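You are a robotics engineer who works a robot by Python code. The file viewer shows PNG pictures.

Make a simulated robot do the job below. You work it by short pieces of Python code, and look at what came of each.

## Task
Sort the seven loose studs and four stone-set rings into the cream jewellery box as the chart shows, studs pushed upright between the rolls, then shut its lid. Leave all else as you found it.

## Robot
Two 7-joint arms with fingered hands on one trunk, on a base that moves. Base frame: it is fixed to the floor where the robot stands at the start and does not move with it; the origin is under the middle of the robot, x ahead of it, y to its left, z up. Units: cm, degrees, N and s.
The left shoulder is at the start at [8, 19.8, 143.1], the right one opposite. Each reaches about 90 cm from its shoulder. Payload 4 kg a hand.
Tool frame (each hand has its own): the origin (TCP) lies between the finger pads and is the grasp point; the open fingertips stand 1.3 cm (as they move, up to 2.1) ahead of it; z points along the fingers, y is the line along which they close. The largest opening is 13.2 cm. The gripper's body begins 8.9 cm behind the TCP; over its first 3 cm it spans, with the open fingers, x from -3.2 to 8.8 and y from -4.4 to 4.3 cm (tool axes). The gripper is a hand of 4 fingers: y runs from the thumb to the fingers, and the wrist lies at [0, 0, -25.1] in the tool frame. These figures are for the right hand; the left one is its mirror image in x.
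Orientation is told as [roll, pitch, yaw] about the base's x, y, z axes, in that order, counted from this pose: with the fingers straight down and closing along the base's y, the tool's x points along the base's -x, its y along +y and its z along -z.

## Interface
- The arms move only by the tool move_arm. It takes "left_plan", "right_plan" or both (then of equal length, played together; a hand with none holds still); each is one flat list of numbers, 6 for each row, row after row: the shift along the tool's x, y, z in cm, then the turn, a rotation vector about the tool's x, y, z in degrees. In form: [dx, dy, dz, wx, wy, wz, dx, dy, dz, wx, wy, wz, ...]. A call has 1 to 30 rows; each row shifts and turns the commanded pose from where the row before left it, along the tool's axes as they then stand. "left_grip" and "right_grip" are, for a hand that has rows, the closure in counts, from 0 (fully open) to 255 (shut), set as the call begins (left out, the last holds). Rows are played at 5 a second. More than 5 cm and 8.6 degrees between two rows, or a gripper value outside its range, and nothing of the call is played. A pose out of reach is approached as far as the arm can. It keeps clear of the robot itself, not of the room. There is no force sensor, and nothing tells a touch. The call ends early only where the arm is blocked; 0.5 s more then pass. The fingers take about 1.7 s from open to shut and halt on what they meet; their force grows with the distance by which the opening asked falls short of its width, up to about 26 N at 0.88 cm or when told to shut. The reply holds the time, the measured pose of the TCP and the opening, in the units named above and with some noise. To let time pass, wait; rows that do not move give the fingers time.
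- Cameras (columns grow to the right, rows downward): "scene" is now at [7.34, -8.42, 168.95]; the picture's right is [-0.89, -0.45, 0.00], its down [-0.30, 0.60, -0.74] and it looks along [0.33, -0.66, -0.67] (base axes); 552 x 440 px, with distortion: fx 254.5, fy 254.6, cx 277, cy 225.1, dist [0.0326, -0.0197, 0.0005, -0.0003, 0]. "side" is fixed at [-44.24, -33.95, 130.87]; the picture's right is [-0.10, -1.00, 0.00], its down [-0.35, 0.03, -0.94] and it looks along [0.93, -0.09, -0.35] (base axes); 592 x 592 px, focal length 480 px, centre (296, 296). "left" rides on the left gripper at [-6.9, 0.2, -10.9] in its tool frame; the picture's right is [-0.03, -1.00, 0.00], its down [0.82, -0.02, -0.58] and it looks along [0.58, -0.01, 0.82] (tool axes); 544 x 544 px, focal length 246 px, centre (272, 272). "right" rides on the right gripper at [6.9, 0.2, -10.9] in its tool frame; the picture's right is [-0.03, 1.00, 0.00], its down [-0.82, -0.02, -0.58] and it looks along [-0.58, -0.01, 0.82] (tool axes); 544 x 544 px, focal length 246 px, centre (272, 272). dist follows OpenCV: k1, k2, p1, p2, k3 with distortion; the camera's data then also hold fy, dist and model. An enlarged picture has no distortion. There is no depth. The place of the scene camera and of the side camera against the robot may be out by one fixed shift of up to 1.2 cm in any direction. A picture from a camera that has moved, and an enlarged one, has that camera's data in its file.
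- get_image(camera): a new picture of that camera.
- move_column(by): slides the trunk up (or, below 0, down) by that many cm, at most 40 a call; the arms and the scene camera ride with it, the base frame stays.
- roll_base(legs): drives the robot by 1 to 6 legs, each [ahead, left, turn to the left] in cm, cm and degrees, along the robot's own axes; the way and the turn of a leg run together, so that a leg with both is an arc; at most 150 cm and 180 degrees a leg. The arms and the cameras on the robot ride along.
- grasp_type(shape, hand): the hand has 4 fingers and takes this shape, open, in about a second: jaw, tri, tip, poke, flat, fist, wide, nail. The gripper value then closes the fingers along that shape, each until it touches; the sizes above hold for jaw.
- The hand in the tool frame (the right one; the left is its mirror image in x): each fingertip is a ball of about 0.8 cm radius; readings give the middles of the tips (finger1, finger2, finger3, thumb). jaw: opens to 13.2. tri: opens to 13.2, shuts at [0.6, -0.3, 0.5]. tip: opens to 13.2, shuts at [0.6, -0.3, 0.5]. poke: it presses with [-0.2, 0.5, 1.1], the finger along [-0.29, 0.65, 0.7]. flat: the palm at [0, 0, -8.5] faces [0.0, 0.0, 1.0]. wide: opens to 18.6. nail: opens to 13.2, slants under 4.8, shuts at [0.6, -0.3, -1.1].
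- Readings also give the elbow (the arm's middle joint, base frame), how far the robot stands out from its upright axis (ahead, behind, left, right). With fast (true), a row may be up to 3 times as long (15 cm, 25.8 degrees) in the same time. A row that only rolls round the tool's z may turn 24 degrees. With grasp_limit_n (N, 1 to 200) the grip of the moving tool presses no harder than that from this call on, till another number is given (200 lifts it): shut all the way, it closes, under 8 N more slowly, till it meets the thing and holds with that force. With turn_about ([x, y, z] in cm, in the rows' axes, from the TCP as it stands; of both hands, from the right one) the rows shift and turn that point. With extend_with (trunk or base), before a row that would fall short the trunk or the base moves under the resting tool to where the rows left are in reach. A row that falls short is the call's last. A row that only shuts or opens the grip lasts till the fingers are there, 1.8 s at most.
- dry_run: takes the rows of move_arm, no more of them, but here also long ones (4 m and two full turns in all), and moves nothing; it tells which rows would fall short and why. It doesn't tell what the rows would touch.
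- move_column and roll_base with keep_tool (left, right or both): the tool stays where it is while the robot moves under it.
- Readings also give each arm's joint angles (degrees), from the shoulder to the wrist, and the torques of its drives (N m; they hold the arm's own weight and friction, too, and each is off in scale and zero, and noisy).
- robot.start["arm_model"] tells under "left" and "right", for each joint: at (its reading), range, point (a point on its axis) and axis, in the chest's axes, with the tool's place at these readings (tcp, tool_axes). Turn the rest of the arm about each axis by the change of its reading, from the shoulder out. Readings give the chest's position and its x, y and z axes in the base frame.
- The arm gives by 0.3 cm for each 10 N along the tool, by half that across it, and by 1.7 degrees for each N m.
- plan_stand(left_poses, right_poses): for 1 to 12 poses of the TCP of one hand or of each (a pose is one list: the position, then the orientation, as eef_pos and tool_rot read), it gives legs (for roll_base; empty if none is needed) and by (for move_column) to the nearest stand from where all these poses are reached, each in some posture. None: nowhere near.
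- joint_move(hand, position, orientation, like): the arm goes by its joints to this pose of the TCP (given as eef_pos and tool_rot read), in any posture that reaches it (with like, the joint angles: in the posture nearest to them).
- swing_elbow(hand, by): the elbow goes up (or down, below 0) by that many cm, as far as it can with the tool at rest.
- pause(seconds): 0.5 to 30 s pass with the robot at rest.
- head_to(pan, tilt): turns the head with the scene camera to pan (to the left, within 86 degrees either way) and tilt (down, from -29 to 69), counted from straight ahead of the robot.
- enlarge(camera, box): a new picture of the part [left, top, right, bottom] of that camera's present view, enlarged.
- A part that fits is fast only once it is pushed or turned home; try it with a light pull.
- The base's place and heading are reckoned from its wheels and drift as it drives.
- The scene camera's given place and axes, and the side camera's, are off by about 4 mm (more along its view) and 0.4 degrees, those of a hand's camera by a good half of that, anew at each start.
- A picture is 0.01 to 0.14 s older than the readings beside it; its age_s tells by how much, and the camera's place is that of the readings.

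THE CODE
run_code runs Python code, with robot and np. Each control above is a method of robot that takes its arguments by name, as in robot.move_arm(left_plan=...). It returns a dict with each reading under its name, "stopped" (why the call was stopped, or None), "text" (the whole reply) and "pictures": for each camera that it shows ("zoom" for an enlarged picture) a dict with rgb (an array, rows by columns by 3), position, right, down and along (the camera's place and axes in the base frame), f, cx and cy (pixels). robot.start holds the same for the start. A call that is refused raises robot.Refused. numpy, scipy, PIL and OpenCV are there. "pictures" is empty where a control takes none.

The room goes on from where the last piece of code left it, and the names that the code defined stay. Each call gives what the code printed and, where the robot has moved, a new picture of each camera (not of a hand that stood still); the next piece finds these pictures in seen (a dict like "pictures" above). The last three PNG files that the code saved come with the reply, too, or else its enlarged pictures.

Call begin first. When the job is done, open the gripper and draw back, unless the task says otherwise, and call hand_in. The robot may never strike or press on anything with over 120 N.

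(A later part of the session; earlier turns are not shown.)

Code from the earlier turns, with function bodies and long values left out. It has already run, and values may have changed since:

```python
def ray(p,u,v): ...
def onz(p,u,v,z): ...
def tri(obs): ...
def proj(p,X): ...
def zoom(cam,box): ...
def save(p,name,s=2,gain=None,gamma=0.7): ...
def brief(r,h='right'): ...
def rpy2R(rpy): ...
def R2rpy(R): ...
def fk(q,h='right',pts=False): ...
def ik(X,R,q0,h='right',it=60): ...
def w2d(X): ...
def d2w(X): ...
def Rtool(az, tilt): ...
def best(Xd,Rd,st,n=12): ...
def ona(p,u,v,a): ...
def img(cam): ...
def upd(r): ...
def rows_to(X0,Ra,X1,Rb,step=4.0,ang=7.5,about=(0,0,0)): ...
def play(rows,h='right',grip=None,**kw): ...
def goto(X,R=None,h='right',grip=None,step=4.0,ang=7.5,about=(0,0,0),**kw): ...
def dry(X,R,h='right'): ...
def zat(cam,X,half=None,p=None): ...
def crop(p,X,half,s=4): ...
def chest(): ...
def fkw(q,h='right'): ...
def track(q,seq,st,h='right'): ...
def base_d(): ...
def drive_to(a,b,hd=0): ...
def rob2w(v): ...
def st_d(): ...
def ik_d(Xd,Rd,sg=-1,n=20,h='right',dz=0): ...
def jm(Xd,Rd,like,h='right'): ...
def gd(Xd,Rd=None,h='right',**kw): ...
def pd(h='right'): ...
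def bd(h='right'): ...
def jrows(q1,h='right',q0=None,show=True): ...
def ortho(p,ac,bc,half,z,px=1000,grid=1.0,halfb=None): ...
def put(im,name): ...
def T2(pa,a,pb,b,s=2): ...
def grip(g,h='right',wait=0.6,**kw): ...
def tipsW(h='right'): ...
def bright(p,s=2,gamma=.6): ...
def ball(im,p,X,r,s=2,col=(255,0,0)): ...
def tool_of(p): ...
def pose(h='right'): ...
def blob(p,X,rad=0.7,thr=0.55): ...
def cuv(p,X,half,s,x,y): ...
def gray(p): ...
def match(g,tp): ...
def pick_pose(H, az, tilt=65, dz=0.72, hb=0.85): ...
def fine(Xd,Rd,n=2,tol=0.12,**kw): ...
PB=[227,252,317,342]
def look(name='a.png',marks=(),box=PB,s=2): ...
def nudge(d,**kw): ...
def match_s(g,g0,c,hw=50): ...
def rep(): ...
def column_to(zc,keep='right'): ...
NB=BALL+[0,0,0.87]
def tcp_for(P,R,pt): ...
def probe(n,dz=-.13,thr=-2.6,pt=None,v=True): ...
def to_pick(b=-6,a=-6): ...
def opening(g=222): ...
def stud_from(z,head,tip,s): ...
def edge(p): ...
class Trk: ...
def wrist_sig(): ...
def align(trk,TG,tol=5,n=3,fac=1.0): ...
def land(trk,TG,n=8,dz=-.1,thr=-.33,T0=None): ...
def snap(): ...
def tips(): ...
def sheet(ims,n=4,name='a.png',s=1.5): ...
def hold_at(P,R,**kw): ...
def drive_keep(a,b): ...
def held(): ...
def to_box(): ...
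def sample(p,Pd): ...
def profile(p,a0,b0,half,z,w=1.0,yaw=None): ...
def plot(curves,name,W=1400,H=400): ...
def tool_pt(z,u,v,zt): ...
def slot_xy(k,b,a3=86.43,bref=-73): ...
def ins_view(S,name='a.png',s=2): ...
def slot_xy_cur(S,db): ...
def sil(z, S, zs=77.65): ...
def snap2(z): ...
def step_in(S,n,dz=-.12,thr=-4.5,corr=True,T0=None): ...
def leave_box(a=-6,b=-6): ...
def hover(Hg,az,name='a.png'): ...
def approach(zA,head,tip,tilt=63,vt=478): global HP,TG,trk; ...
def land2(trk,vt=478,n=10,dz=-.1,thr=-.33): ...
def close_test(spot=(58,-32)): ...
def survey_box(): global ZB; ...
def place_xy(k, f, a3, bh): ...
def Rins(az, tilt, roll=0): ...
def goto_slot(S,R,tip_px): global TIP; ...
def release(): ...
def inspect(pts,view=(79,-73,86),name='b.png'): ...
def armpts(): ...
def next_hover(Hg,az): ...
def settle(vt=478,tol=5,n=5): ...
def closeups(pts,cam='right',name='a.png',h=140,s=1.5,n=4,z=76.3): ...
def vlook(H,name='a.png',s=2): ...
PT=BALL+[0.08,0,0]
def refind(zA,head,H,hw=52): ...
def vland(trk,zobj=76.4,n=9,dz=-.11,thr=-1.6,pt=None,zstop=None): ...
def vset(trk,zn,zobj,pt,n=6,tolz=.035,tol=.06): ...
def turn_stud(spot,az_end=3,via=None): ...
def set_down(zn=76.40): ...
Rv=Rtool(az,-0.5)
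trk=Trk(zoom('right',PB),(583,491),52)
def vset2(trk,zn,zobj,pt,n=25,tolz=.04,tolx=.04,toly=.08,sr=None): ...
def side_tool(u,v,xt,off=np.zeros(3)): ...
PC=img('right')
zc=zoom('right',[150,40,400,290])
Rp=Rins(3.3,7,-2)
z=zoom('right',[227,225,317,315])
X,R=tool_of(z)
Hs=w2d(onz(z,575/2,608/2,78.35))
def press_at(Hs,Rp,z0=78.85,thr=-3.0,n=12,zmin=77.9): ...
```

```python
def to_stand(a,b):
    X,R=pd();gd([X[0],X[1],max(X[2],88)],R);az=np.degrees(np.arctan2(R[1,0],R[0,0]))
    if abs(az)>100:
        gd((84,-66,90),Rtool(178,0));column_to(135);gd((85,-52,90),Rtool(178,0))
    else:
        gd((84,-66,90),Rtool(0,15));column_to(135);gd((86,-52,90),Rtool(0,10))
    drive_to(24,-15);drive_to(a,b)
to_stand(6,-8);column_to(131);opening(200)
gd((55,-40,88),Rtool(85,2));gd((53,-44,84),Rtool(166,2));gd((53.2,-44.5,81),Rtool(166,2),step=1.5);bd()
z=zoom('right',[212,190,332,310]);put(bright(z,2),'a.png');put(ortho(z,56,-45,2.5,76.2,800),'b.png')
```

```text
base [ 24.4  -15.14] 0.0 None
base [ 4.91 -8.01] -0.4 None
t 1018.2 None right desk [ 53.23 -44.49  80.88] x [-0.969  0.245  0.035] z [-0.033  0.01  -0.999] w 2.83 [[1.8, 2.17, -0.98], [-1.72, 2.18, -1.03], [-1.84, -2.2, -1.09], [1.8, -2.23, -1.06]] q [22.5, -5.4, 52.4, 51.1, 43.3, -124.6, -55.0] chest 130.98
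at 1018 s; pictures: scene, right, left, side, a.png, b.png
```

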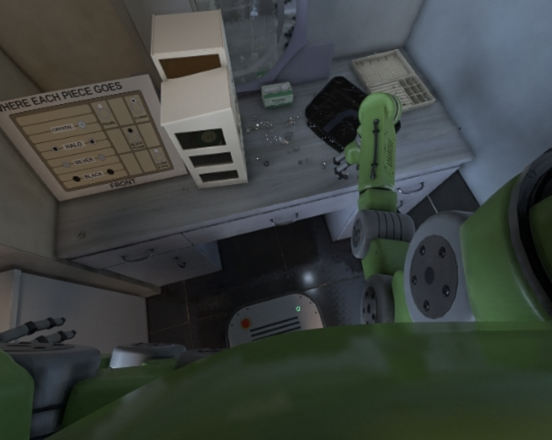

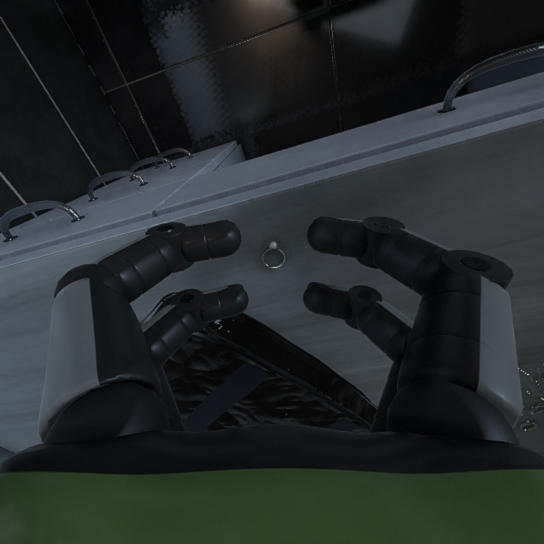

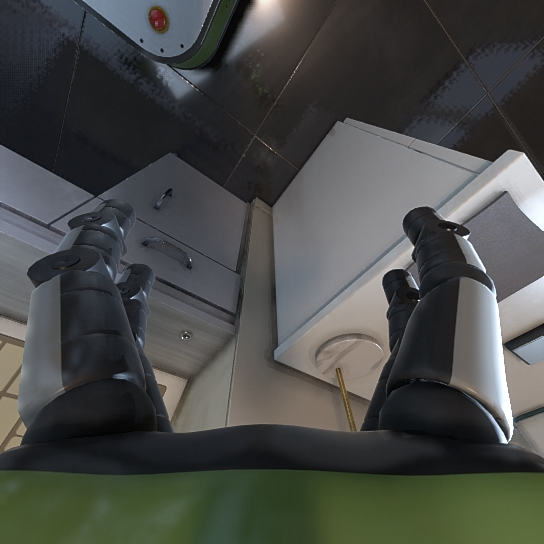

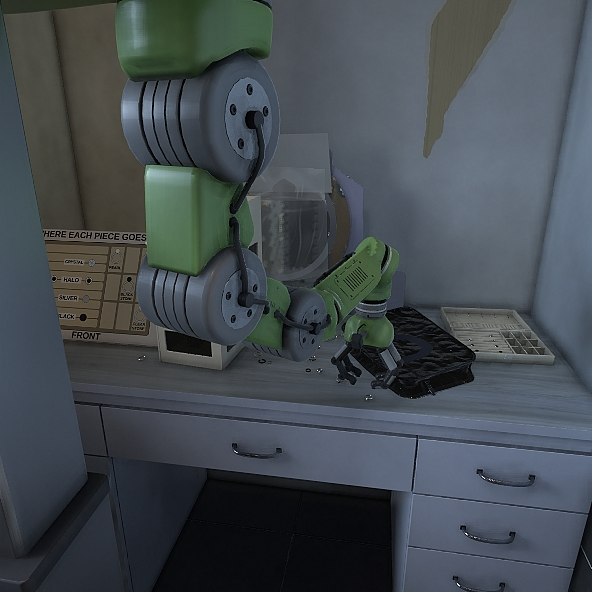

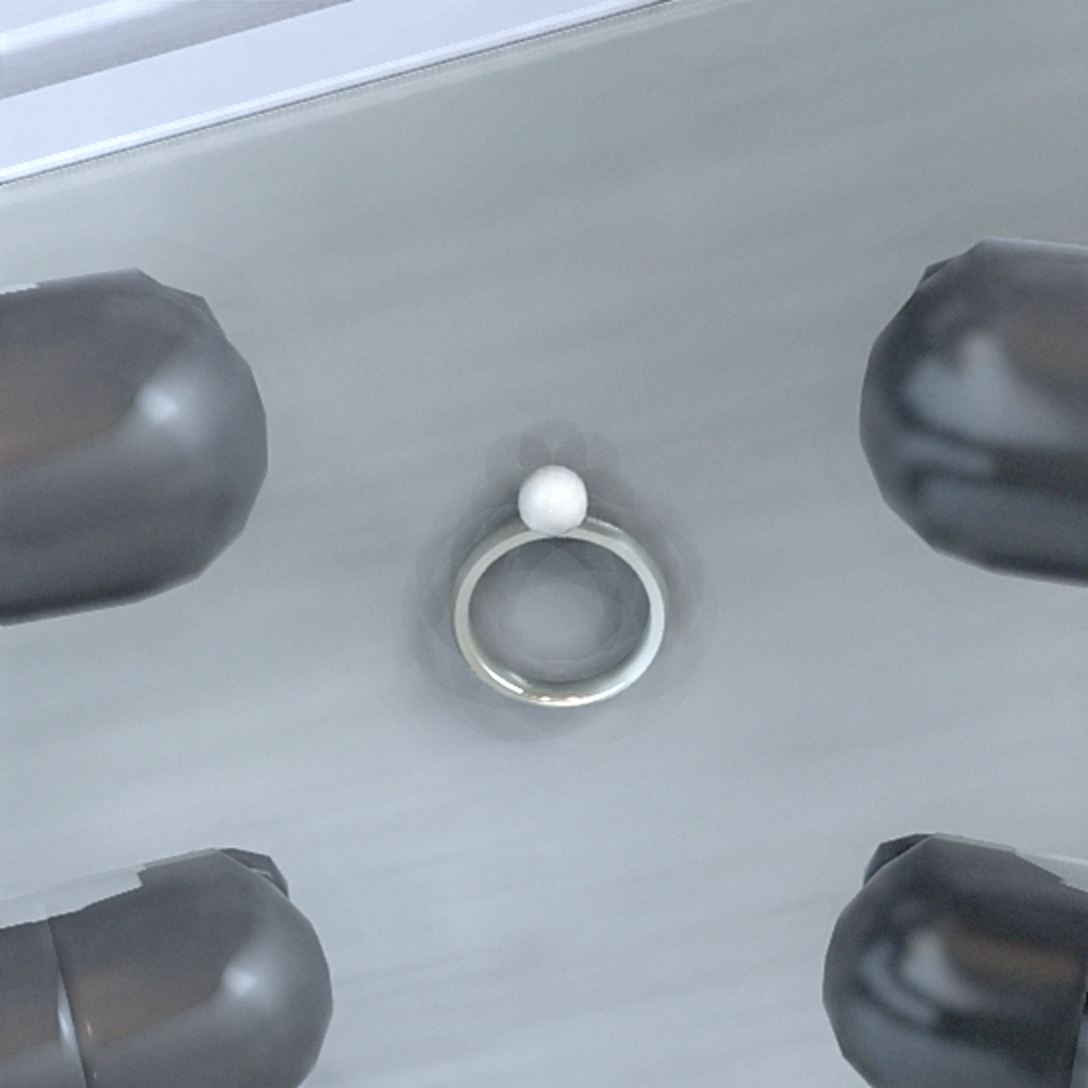

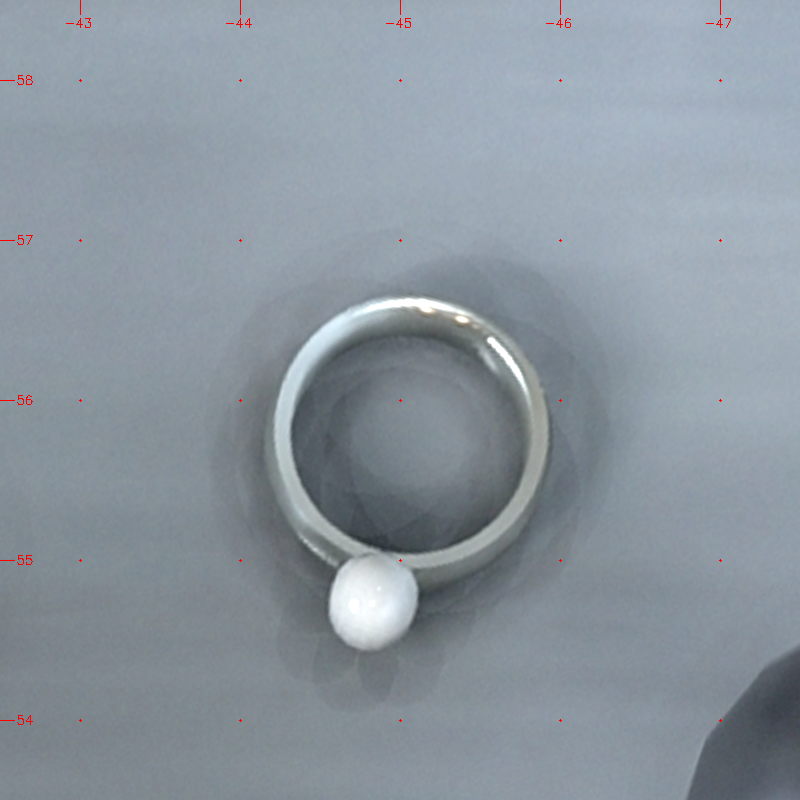

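```python
zA=z
def ring_land(zA,Hc,Hs,zs,hw=44,g=214,tilt=2,zstop=76.04,roll=0):
    # Hc ring centre, Hs stone (both read from an ortho picture at z=76.2); the stone is tracked
    global trk,PT,Rv
    uv=proj(zA,d2w((*Hs,76.2)))*2;Hs3=w2d(onz(zA,uv[0]/2,uv[1]/2,zs));d=Hs3[:2]-np.array(Hc);az=np.degrees(np.arctan2(d[1],d[0]));print('az',az.round(1),'stone off',np.linalg.norm(d).round(2))
    Rv=Rins(az,tilt,roll);PT=NB+[np.linalg.norm(d),0,0];opening(g)
    fine(tcp_for((*Hc,77.4),Rv,NB),Rv,step=1.5);fine(tcp_for((*Hc,76.65),Rv,NB),Rv,step=.5)
    trk=refind(zA,uv,Hs3,hw);r=vland(trk,zobj=zs,pt=PT,dz=-.1,zstop=zstop,n=10);vlook(np.array([*Hc,76.15]),s=1.6);return r
ring_land(zA,(55.73,-45.05),(54.74,-44.83),76.28)
```

```text
az 167.3 stone off 1.06
found [542. 217.] 0.78 expected 562 226
nail z 76.39 76.53 e [ 0.01 -0.06] [569. 234.] 1.0 0.99 [-0.22  0.21  0.13 -0.04 -0.02] 0.1
nail z 76.38 76.51 e [0.1  0.04] [594. 248.] 1.008 0.99 [-0.32  0.19 -0.02  0.05  0.01] -0.1
nail z 76.28 76.42 e [0.01 0.06] [594. 242.] 1.016 0.99 [-0.04  0.1   0.12 -0.03  0.01] 0.2
nail z 76.11 76.25 e [-0.04  0.05] [591. 255.] 1.016 0.98 [ 0.   -0.06 -0.17  0.    0.02] -0.2
nail z 76.04 76.17 e [-0.01  0.03] [588. 272.] 1.016 0.98 [ 0.09  0.02  0.11 -0.01  0.01] 0.2
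ball [ 55.65 -45.09  76.91]
at 1025 s; pictures: scene, right, side, a.png
```

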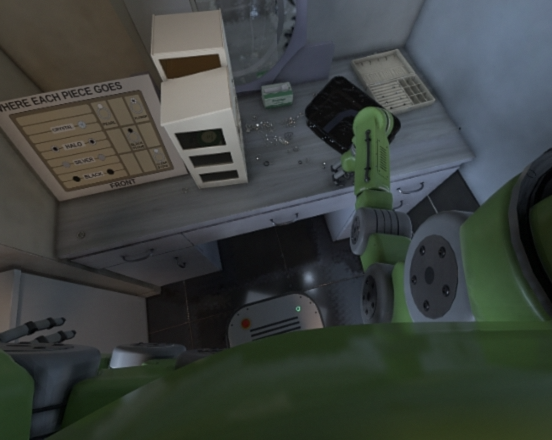

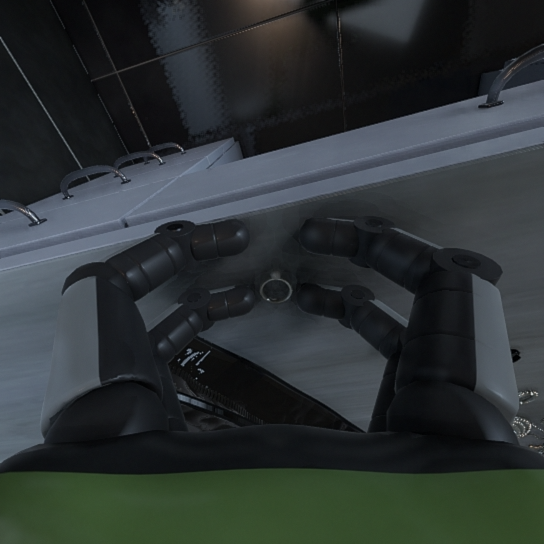

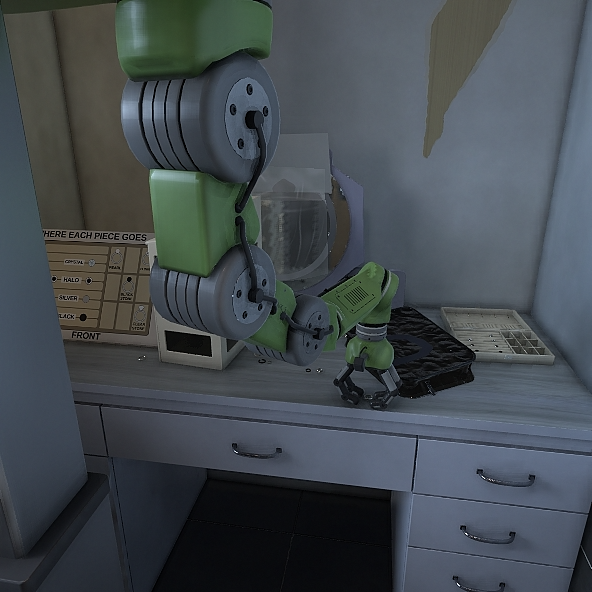

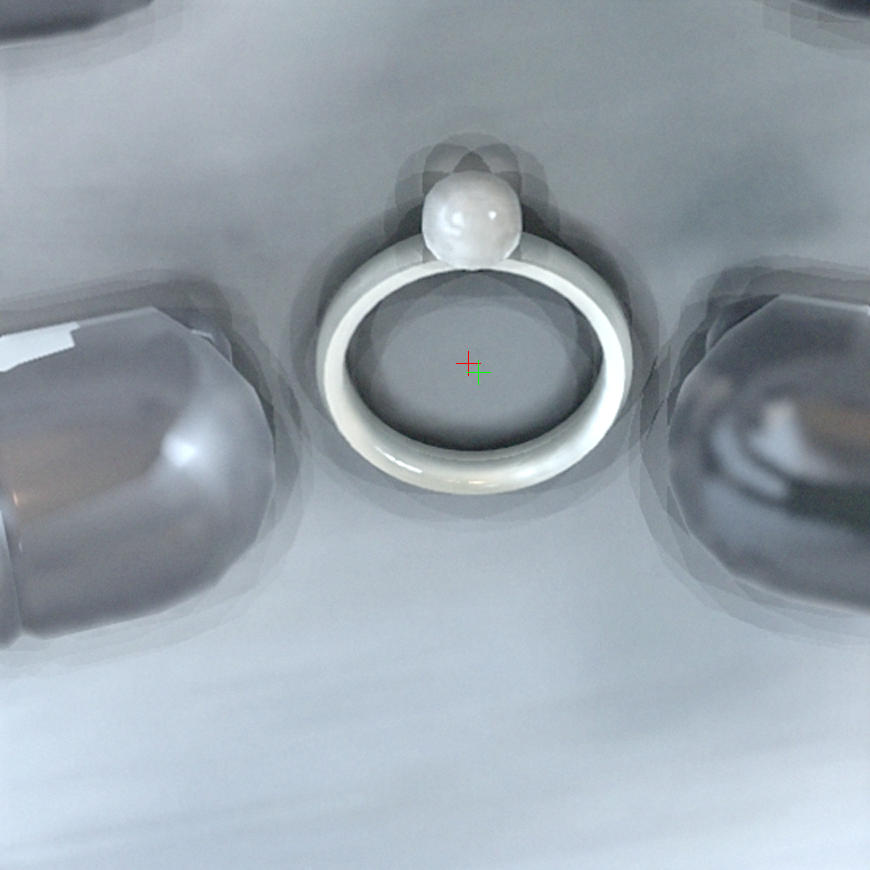

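```python
def rsnap(z=None):
    z=z or zoom('right',PB);return bright(z,1)[60:400,100:490]
def ring_close():
    ims=[rsnap()]
    grip(255,grasp_limit_n=5,wait=1.0);ims.append(rsnap());print(tips())
    nudge((0,0,.35));ims.append(rsnap());X,R=pd();gd(X+[0,0,.8],R,step=.4);ims.append(rsnap());print(tips());sheet(ims,4,s=1.1)
ring_close()
```

```text
[[1.78, 0.47, -1.06], [-1.81, 1.37, -1.06], [-1.79, -1.42, -1.03], [1.79, -0.71, -1.1]]
[[1.78, 0.47, -1.06], [-1.81, 1.37, -1.06], [-1.79, -1.42, -1.03], [1.79, -0.71, -1.1]]
at 1029 s; pictures: scene, right, side, a.png
```

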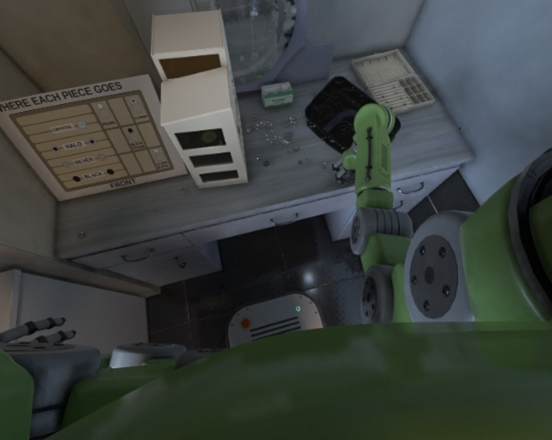

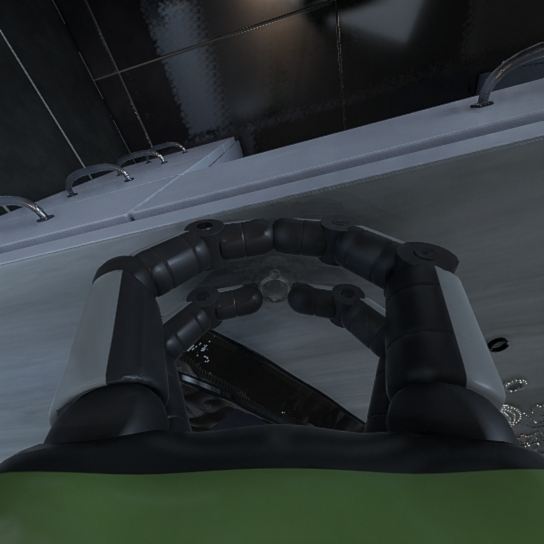

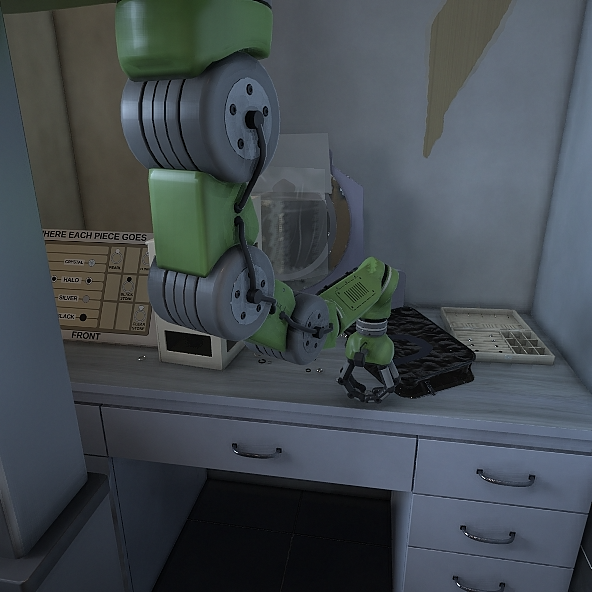

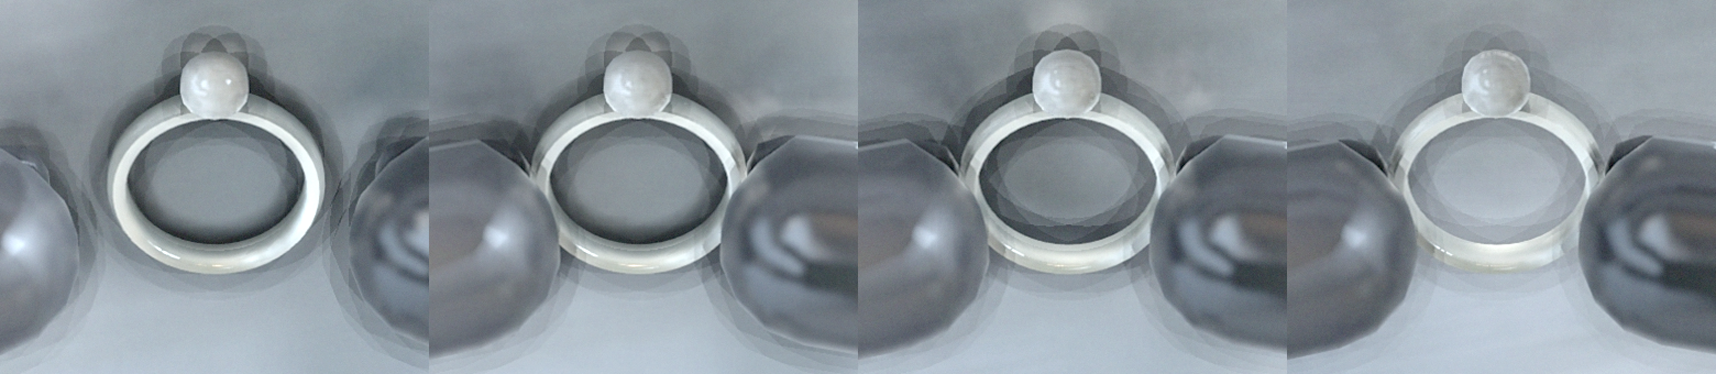

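```python
RC=np.array([-1.75,0.16,-0.28])
def ring_at(P,R,**kw): return gd(tcp_for(P,R,RC),R,about=RC,**kw)
def rheld():
    t=tips();return t[1][1]-t[2][1]>2.3
def ring_to_box(az):
    ims=[rsnap()];X,R=pd();P=X+R@RC;Rc=Rtool(az,2)
    ring_at((58,-35,max(P[2],77.8)),R,step=1.5);ring_at((58,-35,78),Rc,ang=5);ims.append(rsnap())
    column_to(135)
    if not rheld(): print('LOST');sheet(ims,4,s=1);return False
    ring_at((59,-35,85),Rc,step=1.5);ims.append(rsnap())
    drive_to(24,-15);drive_to(34,-22);ims.append(rsnap())
    if not rheld(): print('LOST');sheet(ims,4,s=1);return False
    ring_at((84,-72,85),Rc,step=2.5);column_to(124);ims.append(rsnap());bd();sheet(ims,5,s=.9);return rheld()
if ring_to_box(183):
    Rc=Rtool(183.3,2);ring_at((92,-80,82.5),Rc,step=1.5);bd()
    zc=zoom('right',[122,0,422,300]);put(ortho(zc,84,-80,8,78.5,1100,halfb=9),'b.png')
```

```text
base [ 23.86 -14.84] -0.1 None
base [ 34.26 -22.04] 0.1 None
t 1047.3 None right desk [ 82.34 -72.04  84.8 ] x [-0.998 -0.057  0.036] z [-0.036 -0.002 -0.999] w 0.27 [[1.78, 0.47, -1.06], [-1.81, 1.37, -1.06], [-1.79, -1.42, -1.03], [1.79, -0.71, -1.1]] q [36.3, 14.6, 47.7, 46.3, 54.5, -142.5, -74.4] chest 124.6
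t 1049.5 None right desk [ 90.2  -80.35  82.18] x [-0.998 -0.058  0.035] z [-0.035 -0.001 -0.999] w 0.27 [[1.78, 0.47, -1.06], [-1.81, 1.37, -1.06], [-1.79, -1.42, -1.03], [1.79, -0.71, -1.1]] q [38.1, 65.8, -1.2, 20.3, 31.6, -104.6, -98.5] chest 124.6
at 1050 s; pictures: scene, right, left, side, a.png, b.png
```

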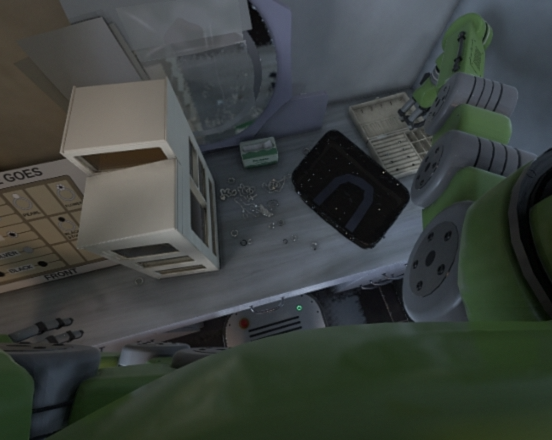

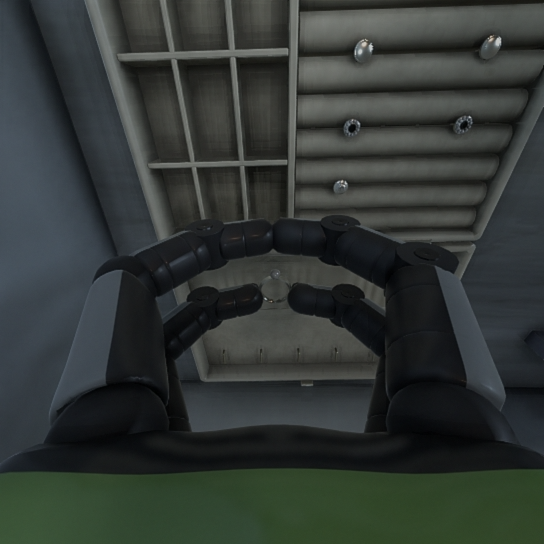

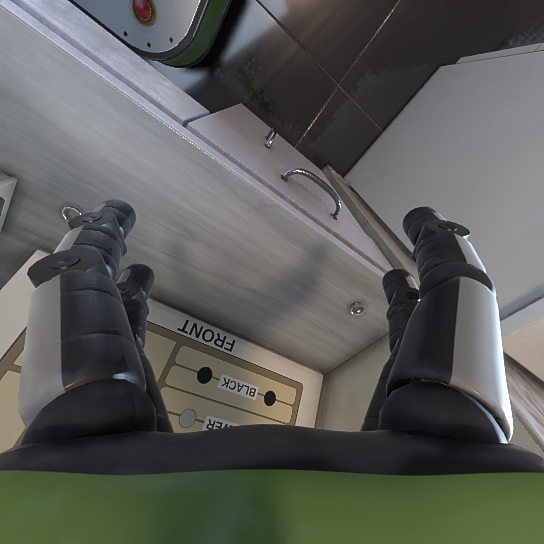

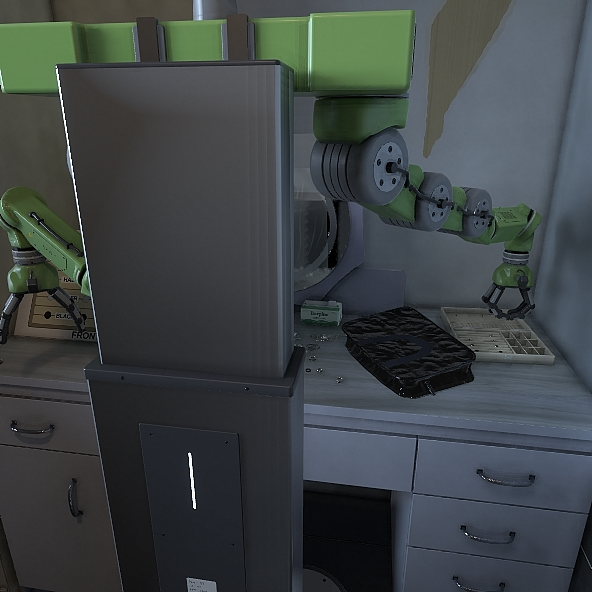

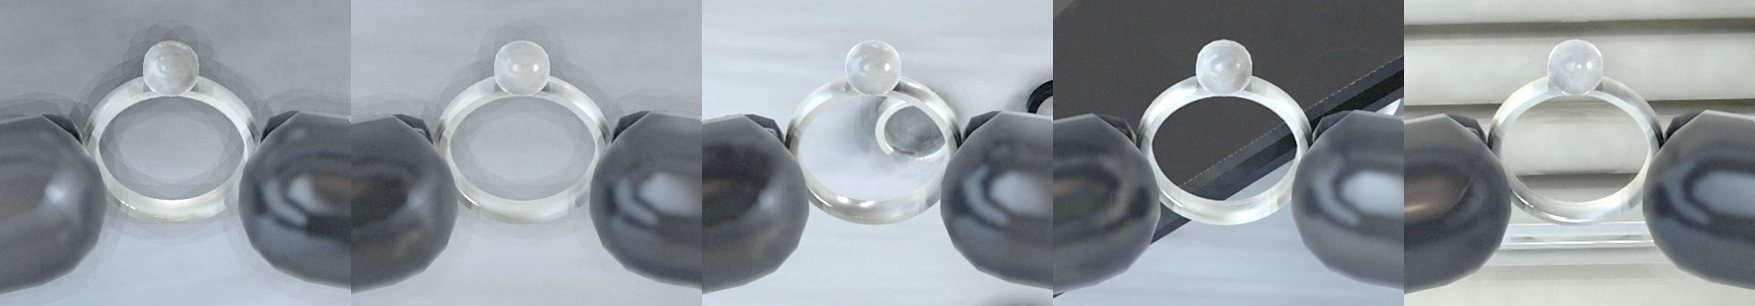

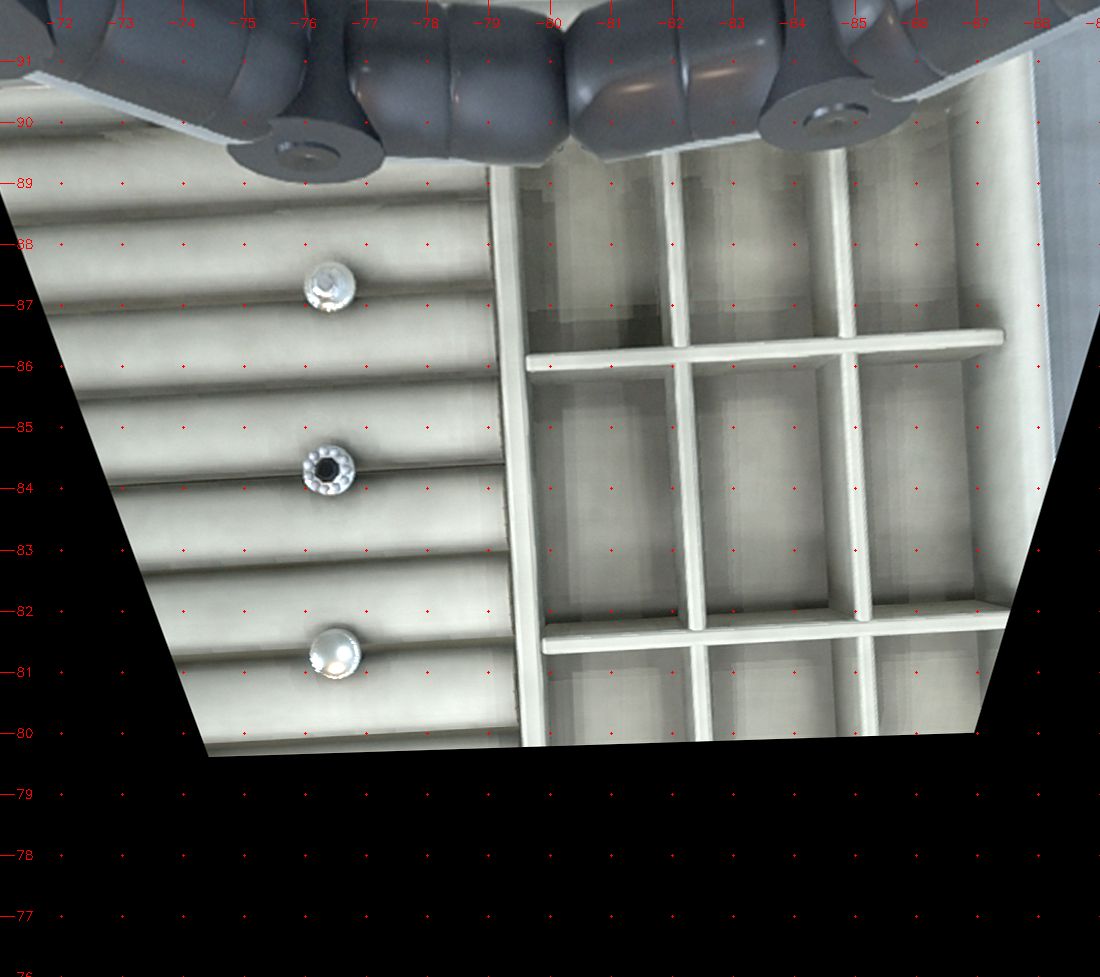

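```python
def over_cell(Cc,R,zc=78.95):
    ring_at((*Cc,80.5),R,step=1.5);fine(tcp_for((*Cc,zc+.35),R,RC),R,step=.6);fine(tcp_for((*Cc,zc),R,RC),R,step=.3,tol=.1,n=3)
    z=zoom('right',[182,170,362,350]);X,Rw=tool_of(z);print('ring',w2d(X+Rw@RC).round(2),wrist_sig())
    put(ortho(z,Cc[0],Cc[1],4,78.6,900),'a.png');return z
z=over_cell((88.55,-80.72),Rtool(183.3,2))
```

```text
ring [ 88.38 -80.69  78.99] [18.05 15.72  4.38  0.03 -0.17]
at 1054 s; pictures: scene, right, side, a.png
```

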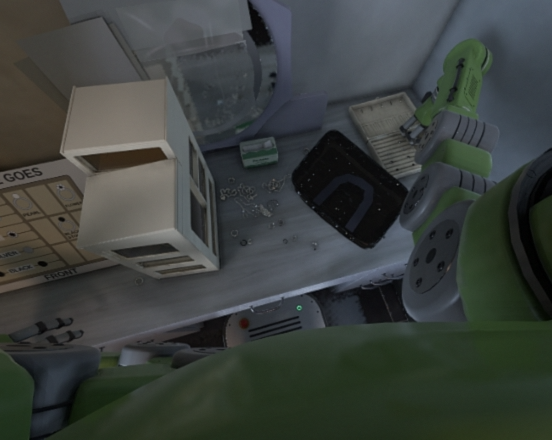

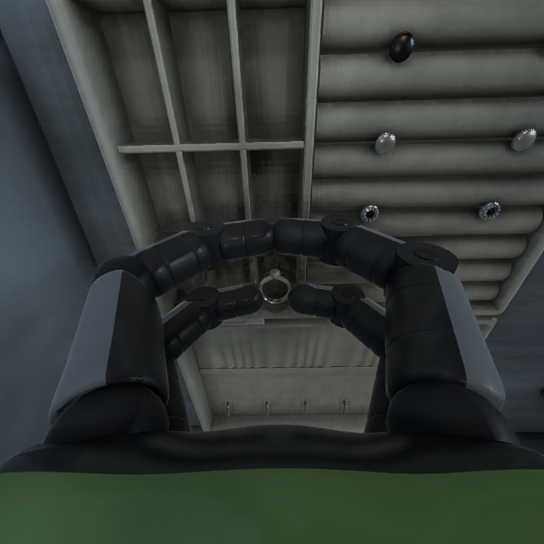

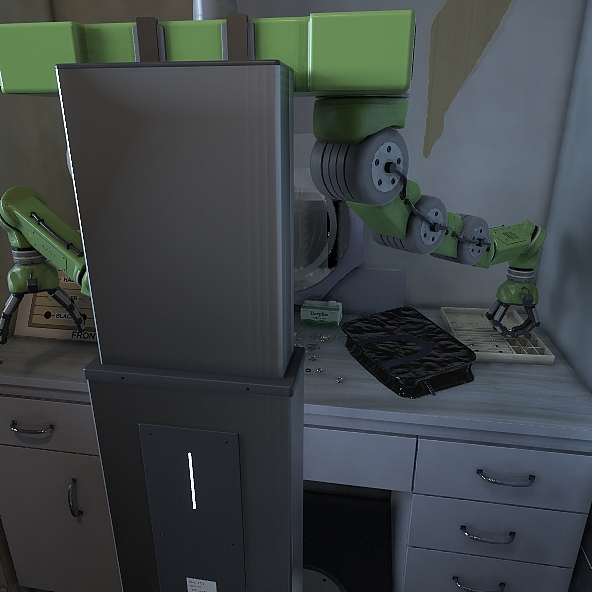

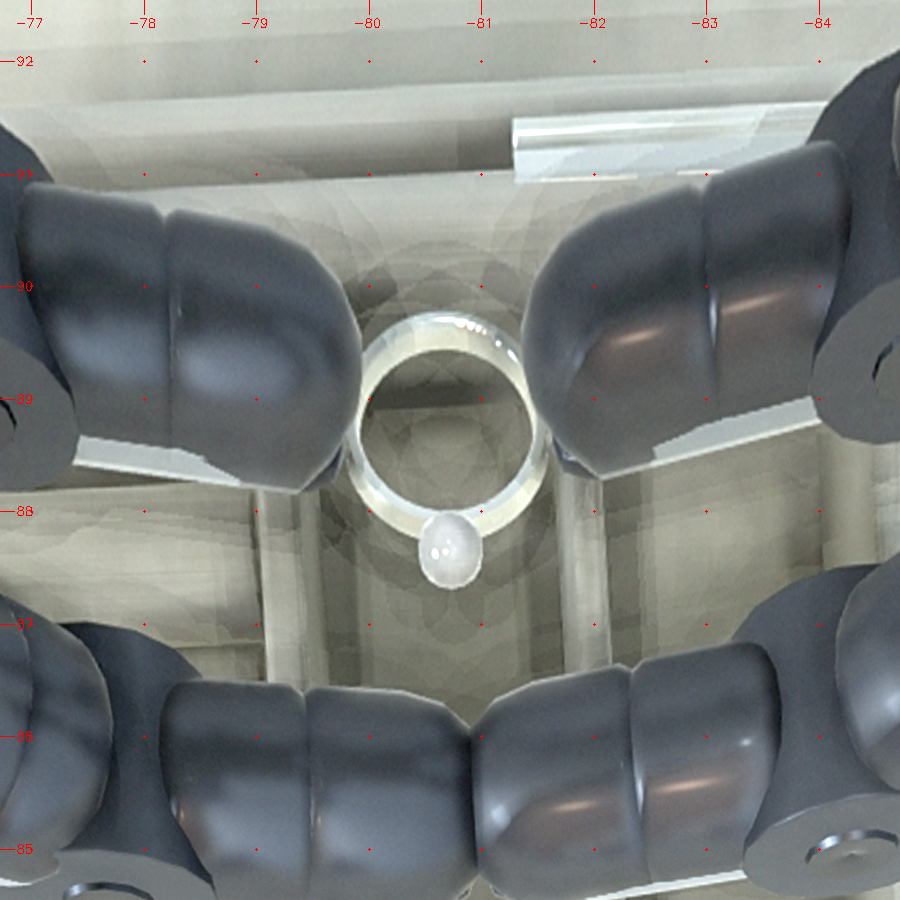

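```python
def ring_drop(d=(0,0,-.2),g=222):
    nudge(d);X,R=pd();print('ring',(X+R@RC).round(2),wrist_sig())
    grip(g,wait=.8);z=zoom('right',[182,170,362,350]);put(bright(z,1.3),'a.png')
    X,R=pd();gd(X+[0,0,1],R,step=.5);gd(X+[0,0,4],R,step=1.5)
ring_drop((0,.05,-.2))
X,R=pd();gd(X+[2,0,0],R);z=zoom('right',[150,60,390,300]);put(ortho(z,87,-81,4.5,77,900),'b.png')
```

```text
ring [ 88.49 -80.63  78.72] [18.34 15.62  4.07  0.02 -0.17]
at 1059 s; pictures: scene, right, side, a.png, b.png
```

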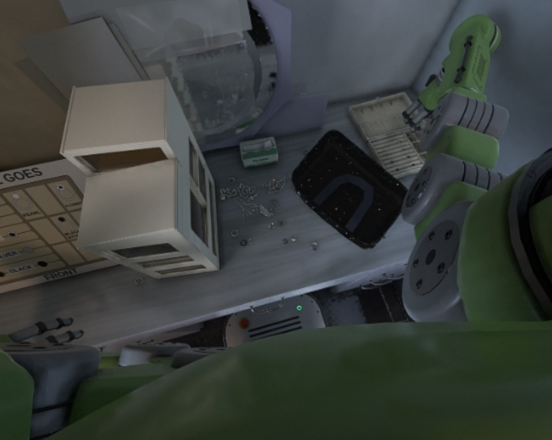

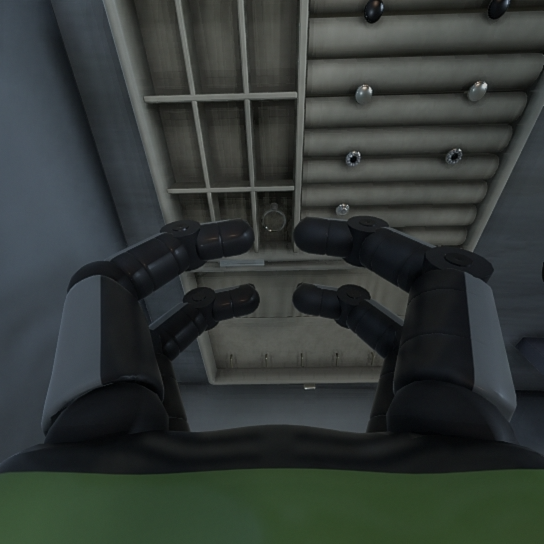

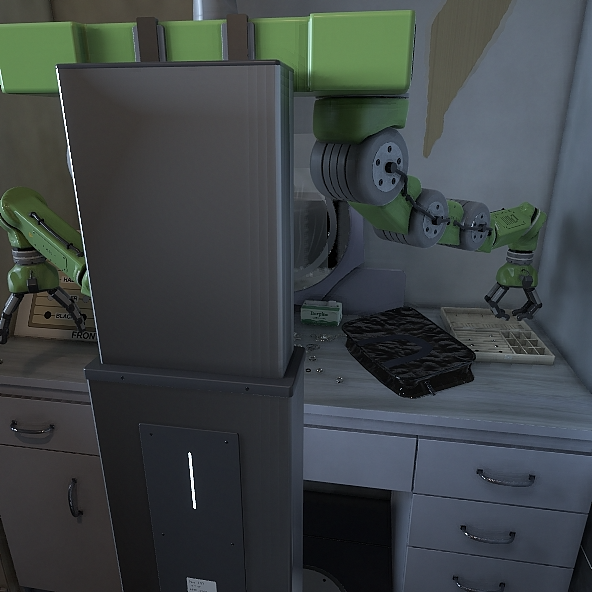

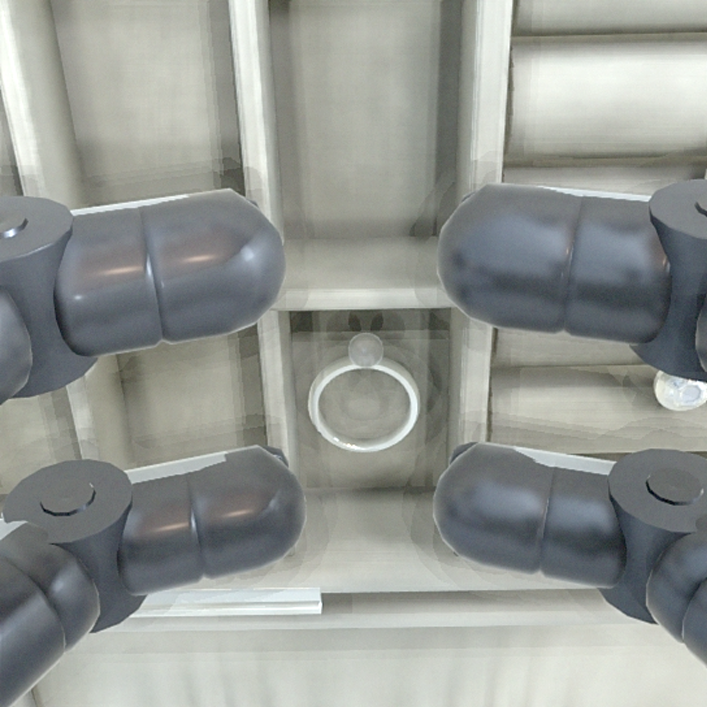

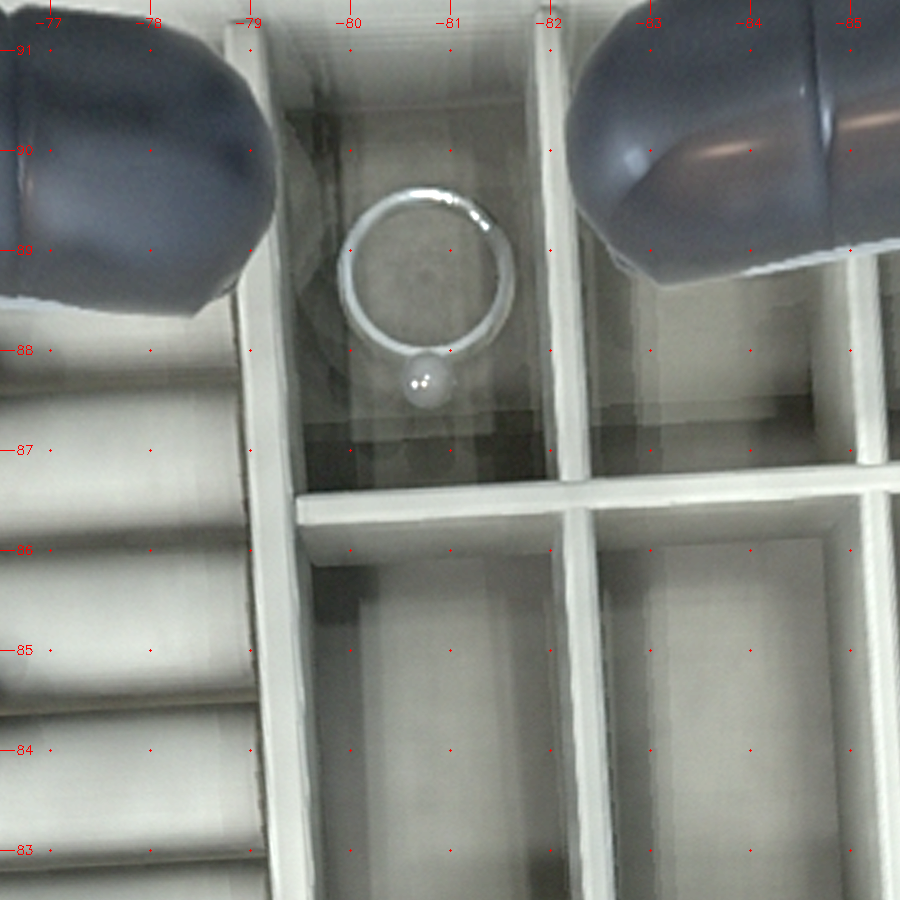

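```python
X,R=pd();gd((86,-76,86),R);to_stand(6,-8);column_to(131);opening(205)
gd((58,-38,85),Rtool(170,2));gd((59,-38.1,81),Rtool(170,2),step=1.5);bd()
z=zoom('right',[212,190,332,310]);put(bright(z,1.5),'a.png');put(ortho(z,62,-38.5,2.5,76.2,800),'b.png')
```

```text
base [ 23.82 -14.5 ] 0.1 None
base [ 6.03 -7.96] -0.2 None
t 1078.5 None right desk [ 59.08 -38.04  80.98] x [-0.984  0.173  0.036] z [-0.036  0.007 -0.999] w 2.4 [[1.75, 2.09, -0.98], [-1.83, 2.12, -1.13], [-1.71, -2.06, -1.1], [1.75, -2.06, -1.09]] q [12.9, 2.0, 50.5, 42.2, 40.4, -119.4, -52.4] chest 131.44
at 1078 s; pictures: scene, right, left, side, a.png, b.png
```

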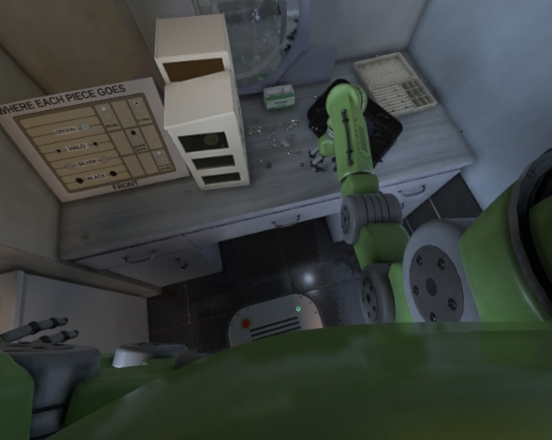

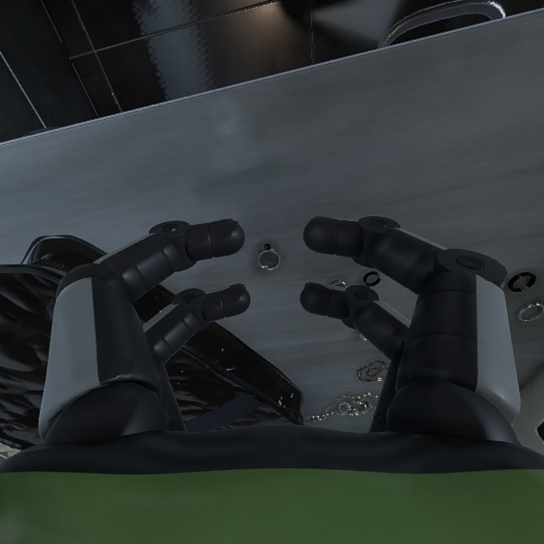

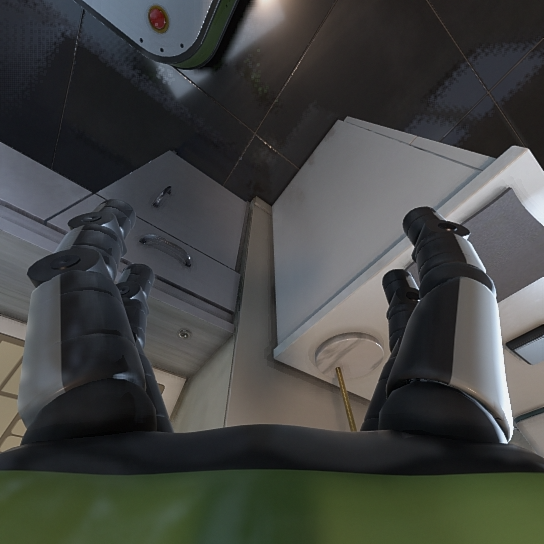

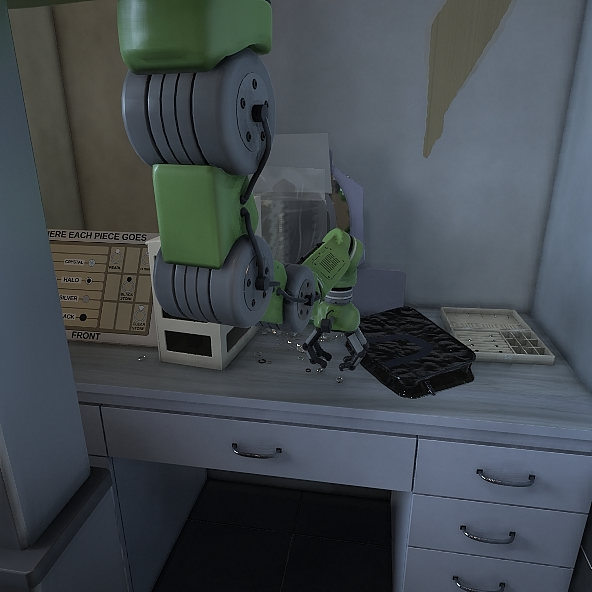

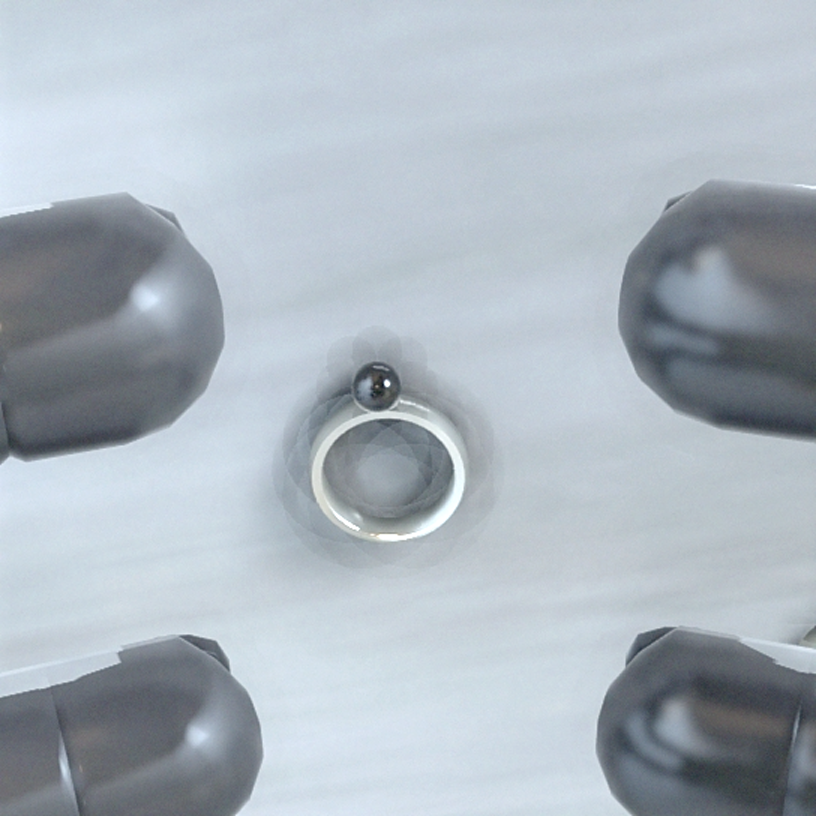

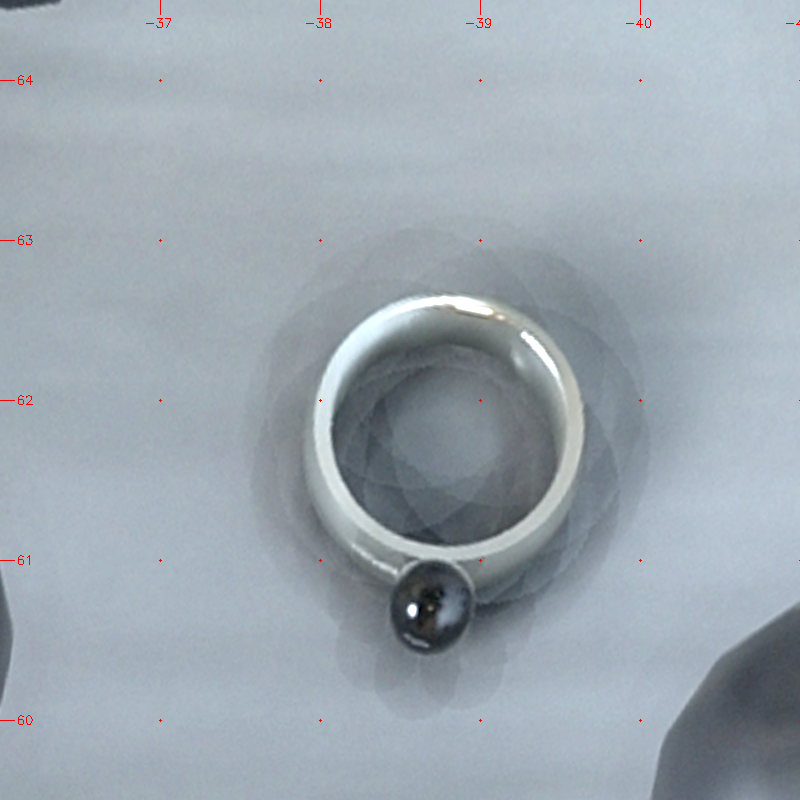

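```python
zA=z
ring_land(zA,(61.72,-38.78),(60.71,-38.70),76.26,zstop=76.17)
```

```text
az 175.2 stone off 1.04
found [528. 204.] 0.69 expected 524 210
nail z 76.48 76.64 e [-0.05 -0.12] [553. 212.] 1.0 0.98 [-0.31 -0.19 -0.12  0.03  0.15] -0.6
nail z 76.47 76.63 e [-0.07  0.09] [600. 204.] 1.016 0.98 [-0.21 -0.9  -0.26 -0.1   0.1 ] -1.4
nail z 76.29 76.44 e [ 0.05 -0.08] [565. 252.] 1.028 0.95 [ 0.79 -0.26 -0.26  0.01 -0.05] 0.3
nail z 76.18 76.33 e [-0.05 -0.18] [540. 250.] 1.032 0.95 [-0.64  0.08  0.35 -0.03  0.02] -0.2
nail z 76.0 76.15 e [-0.01 -0.01] [580. 276.] 1.032 0.92 [ 0.39 -0.19 -0.09 -0.05  0.04] 0.1
ball [ 61.77 -38.76  76.87]
at 1087 s; pictures: scene, right, side, a.png
```

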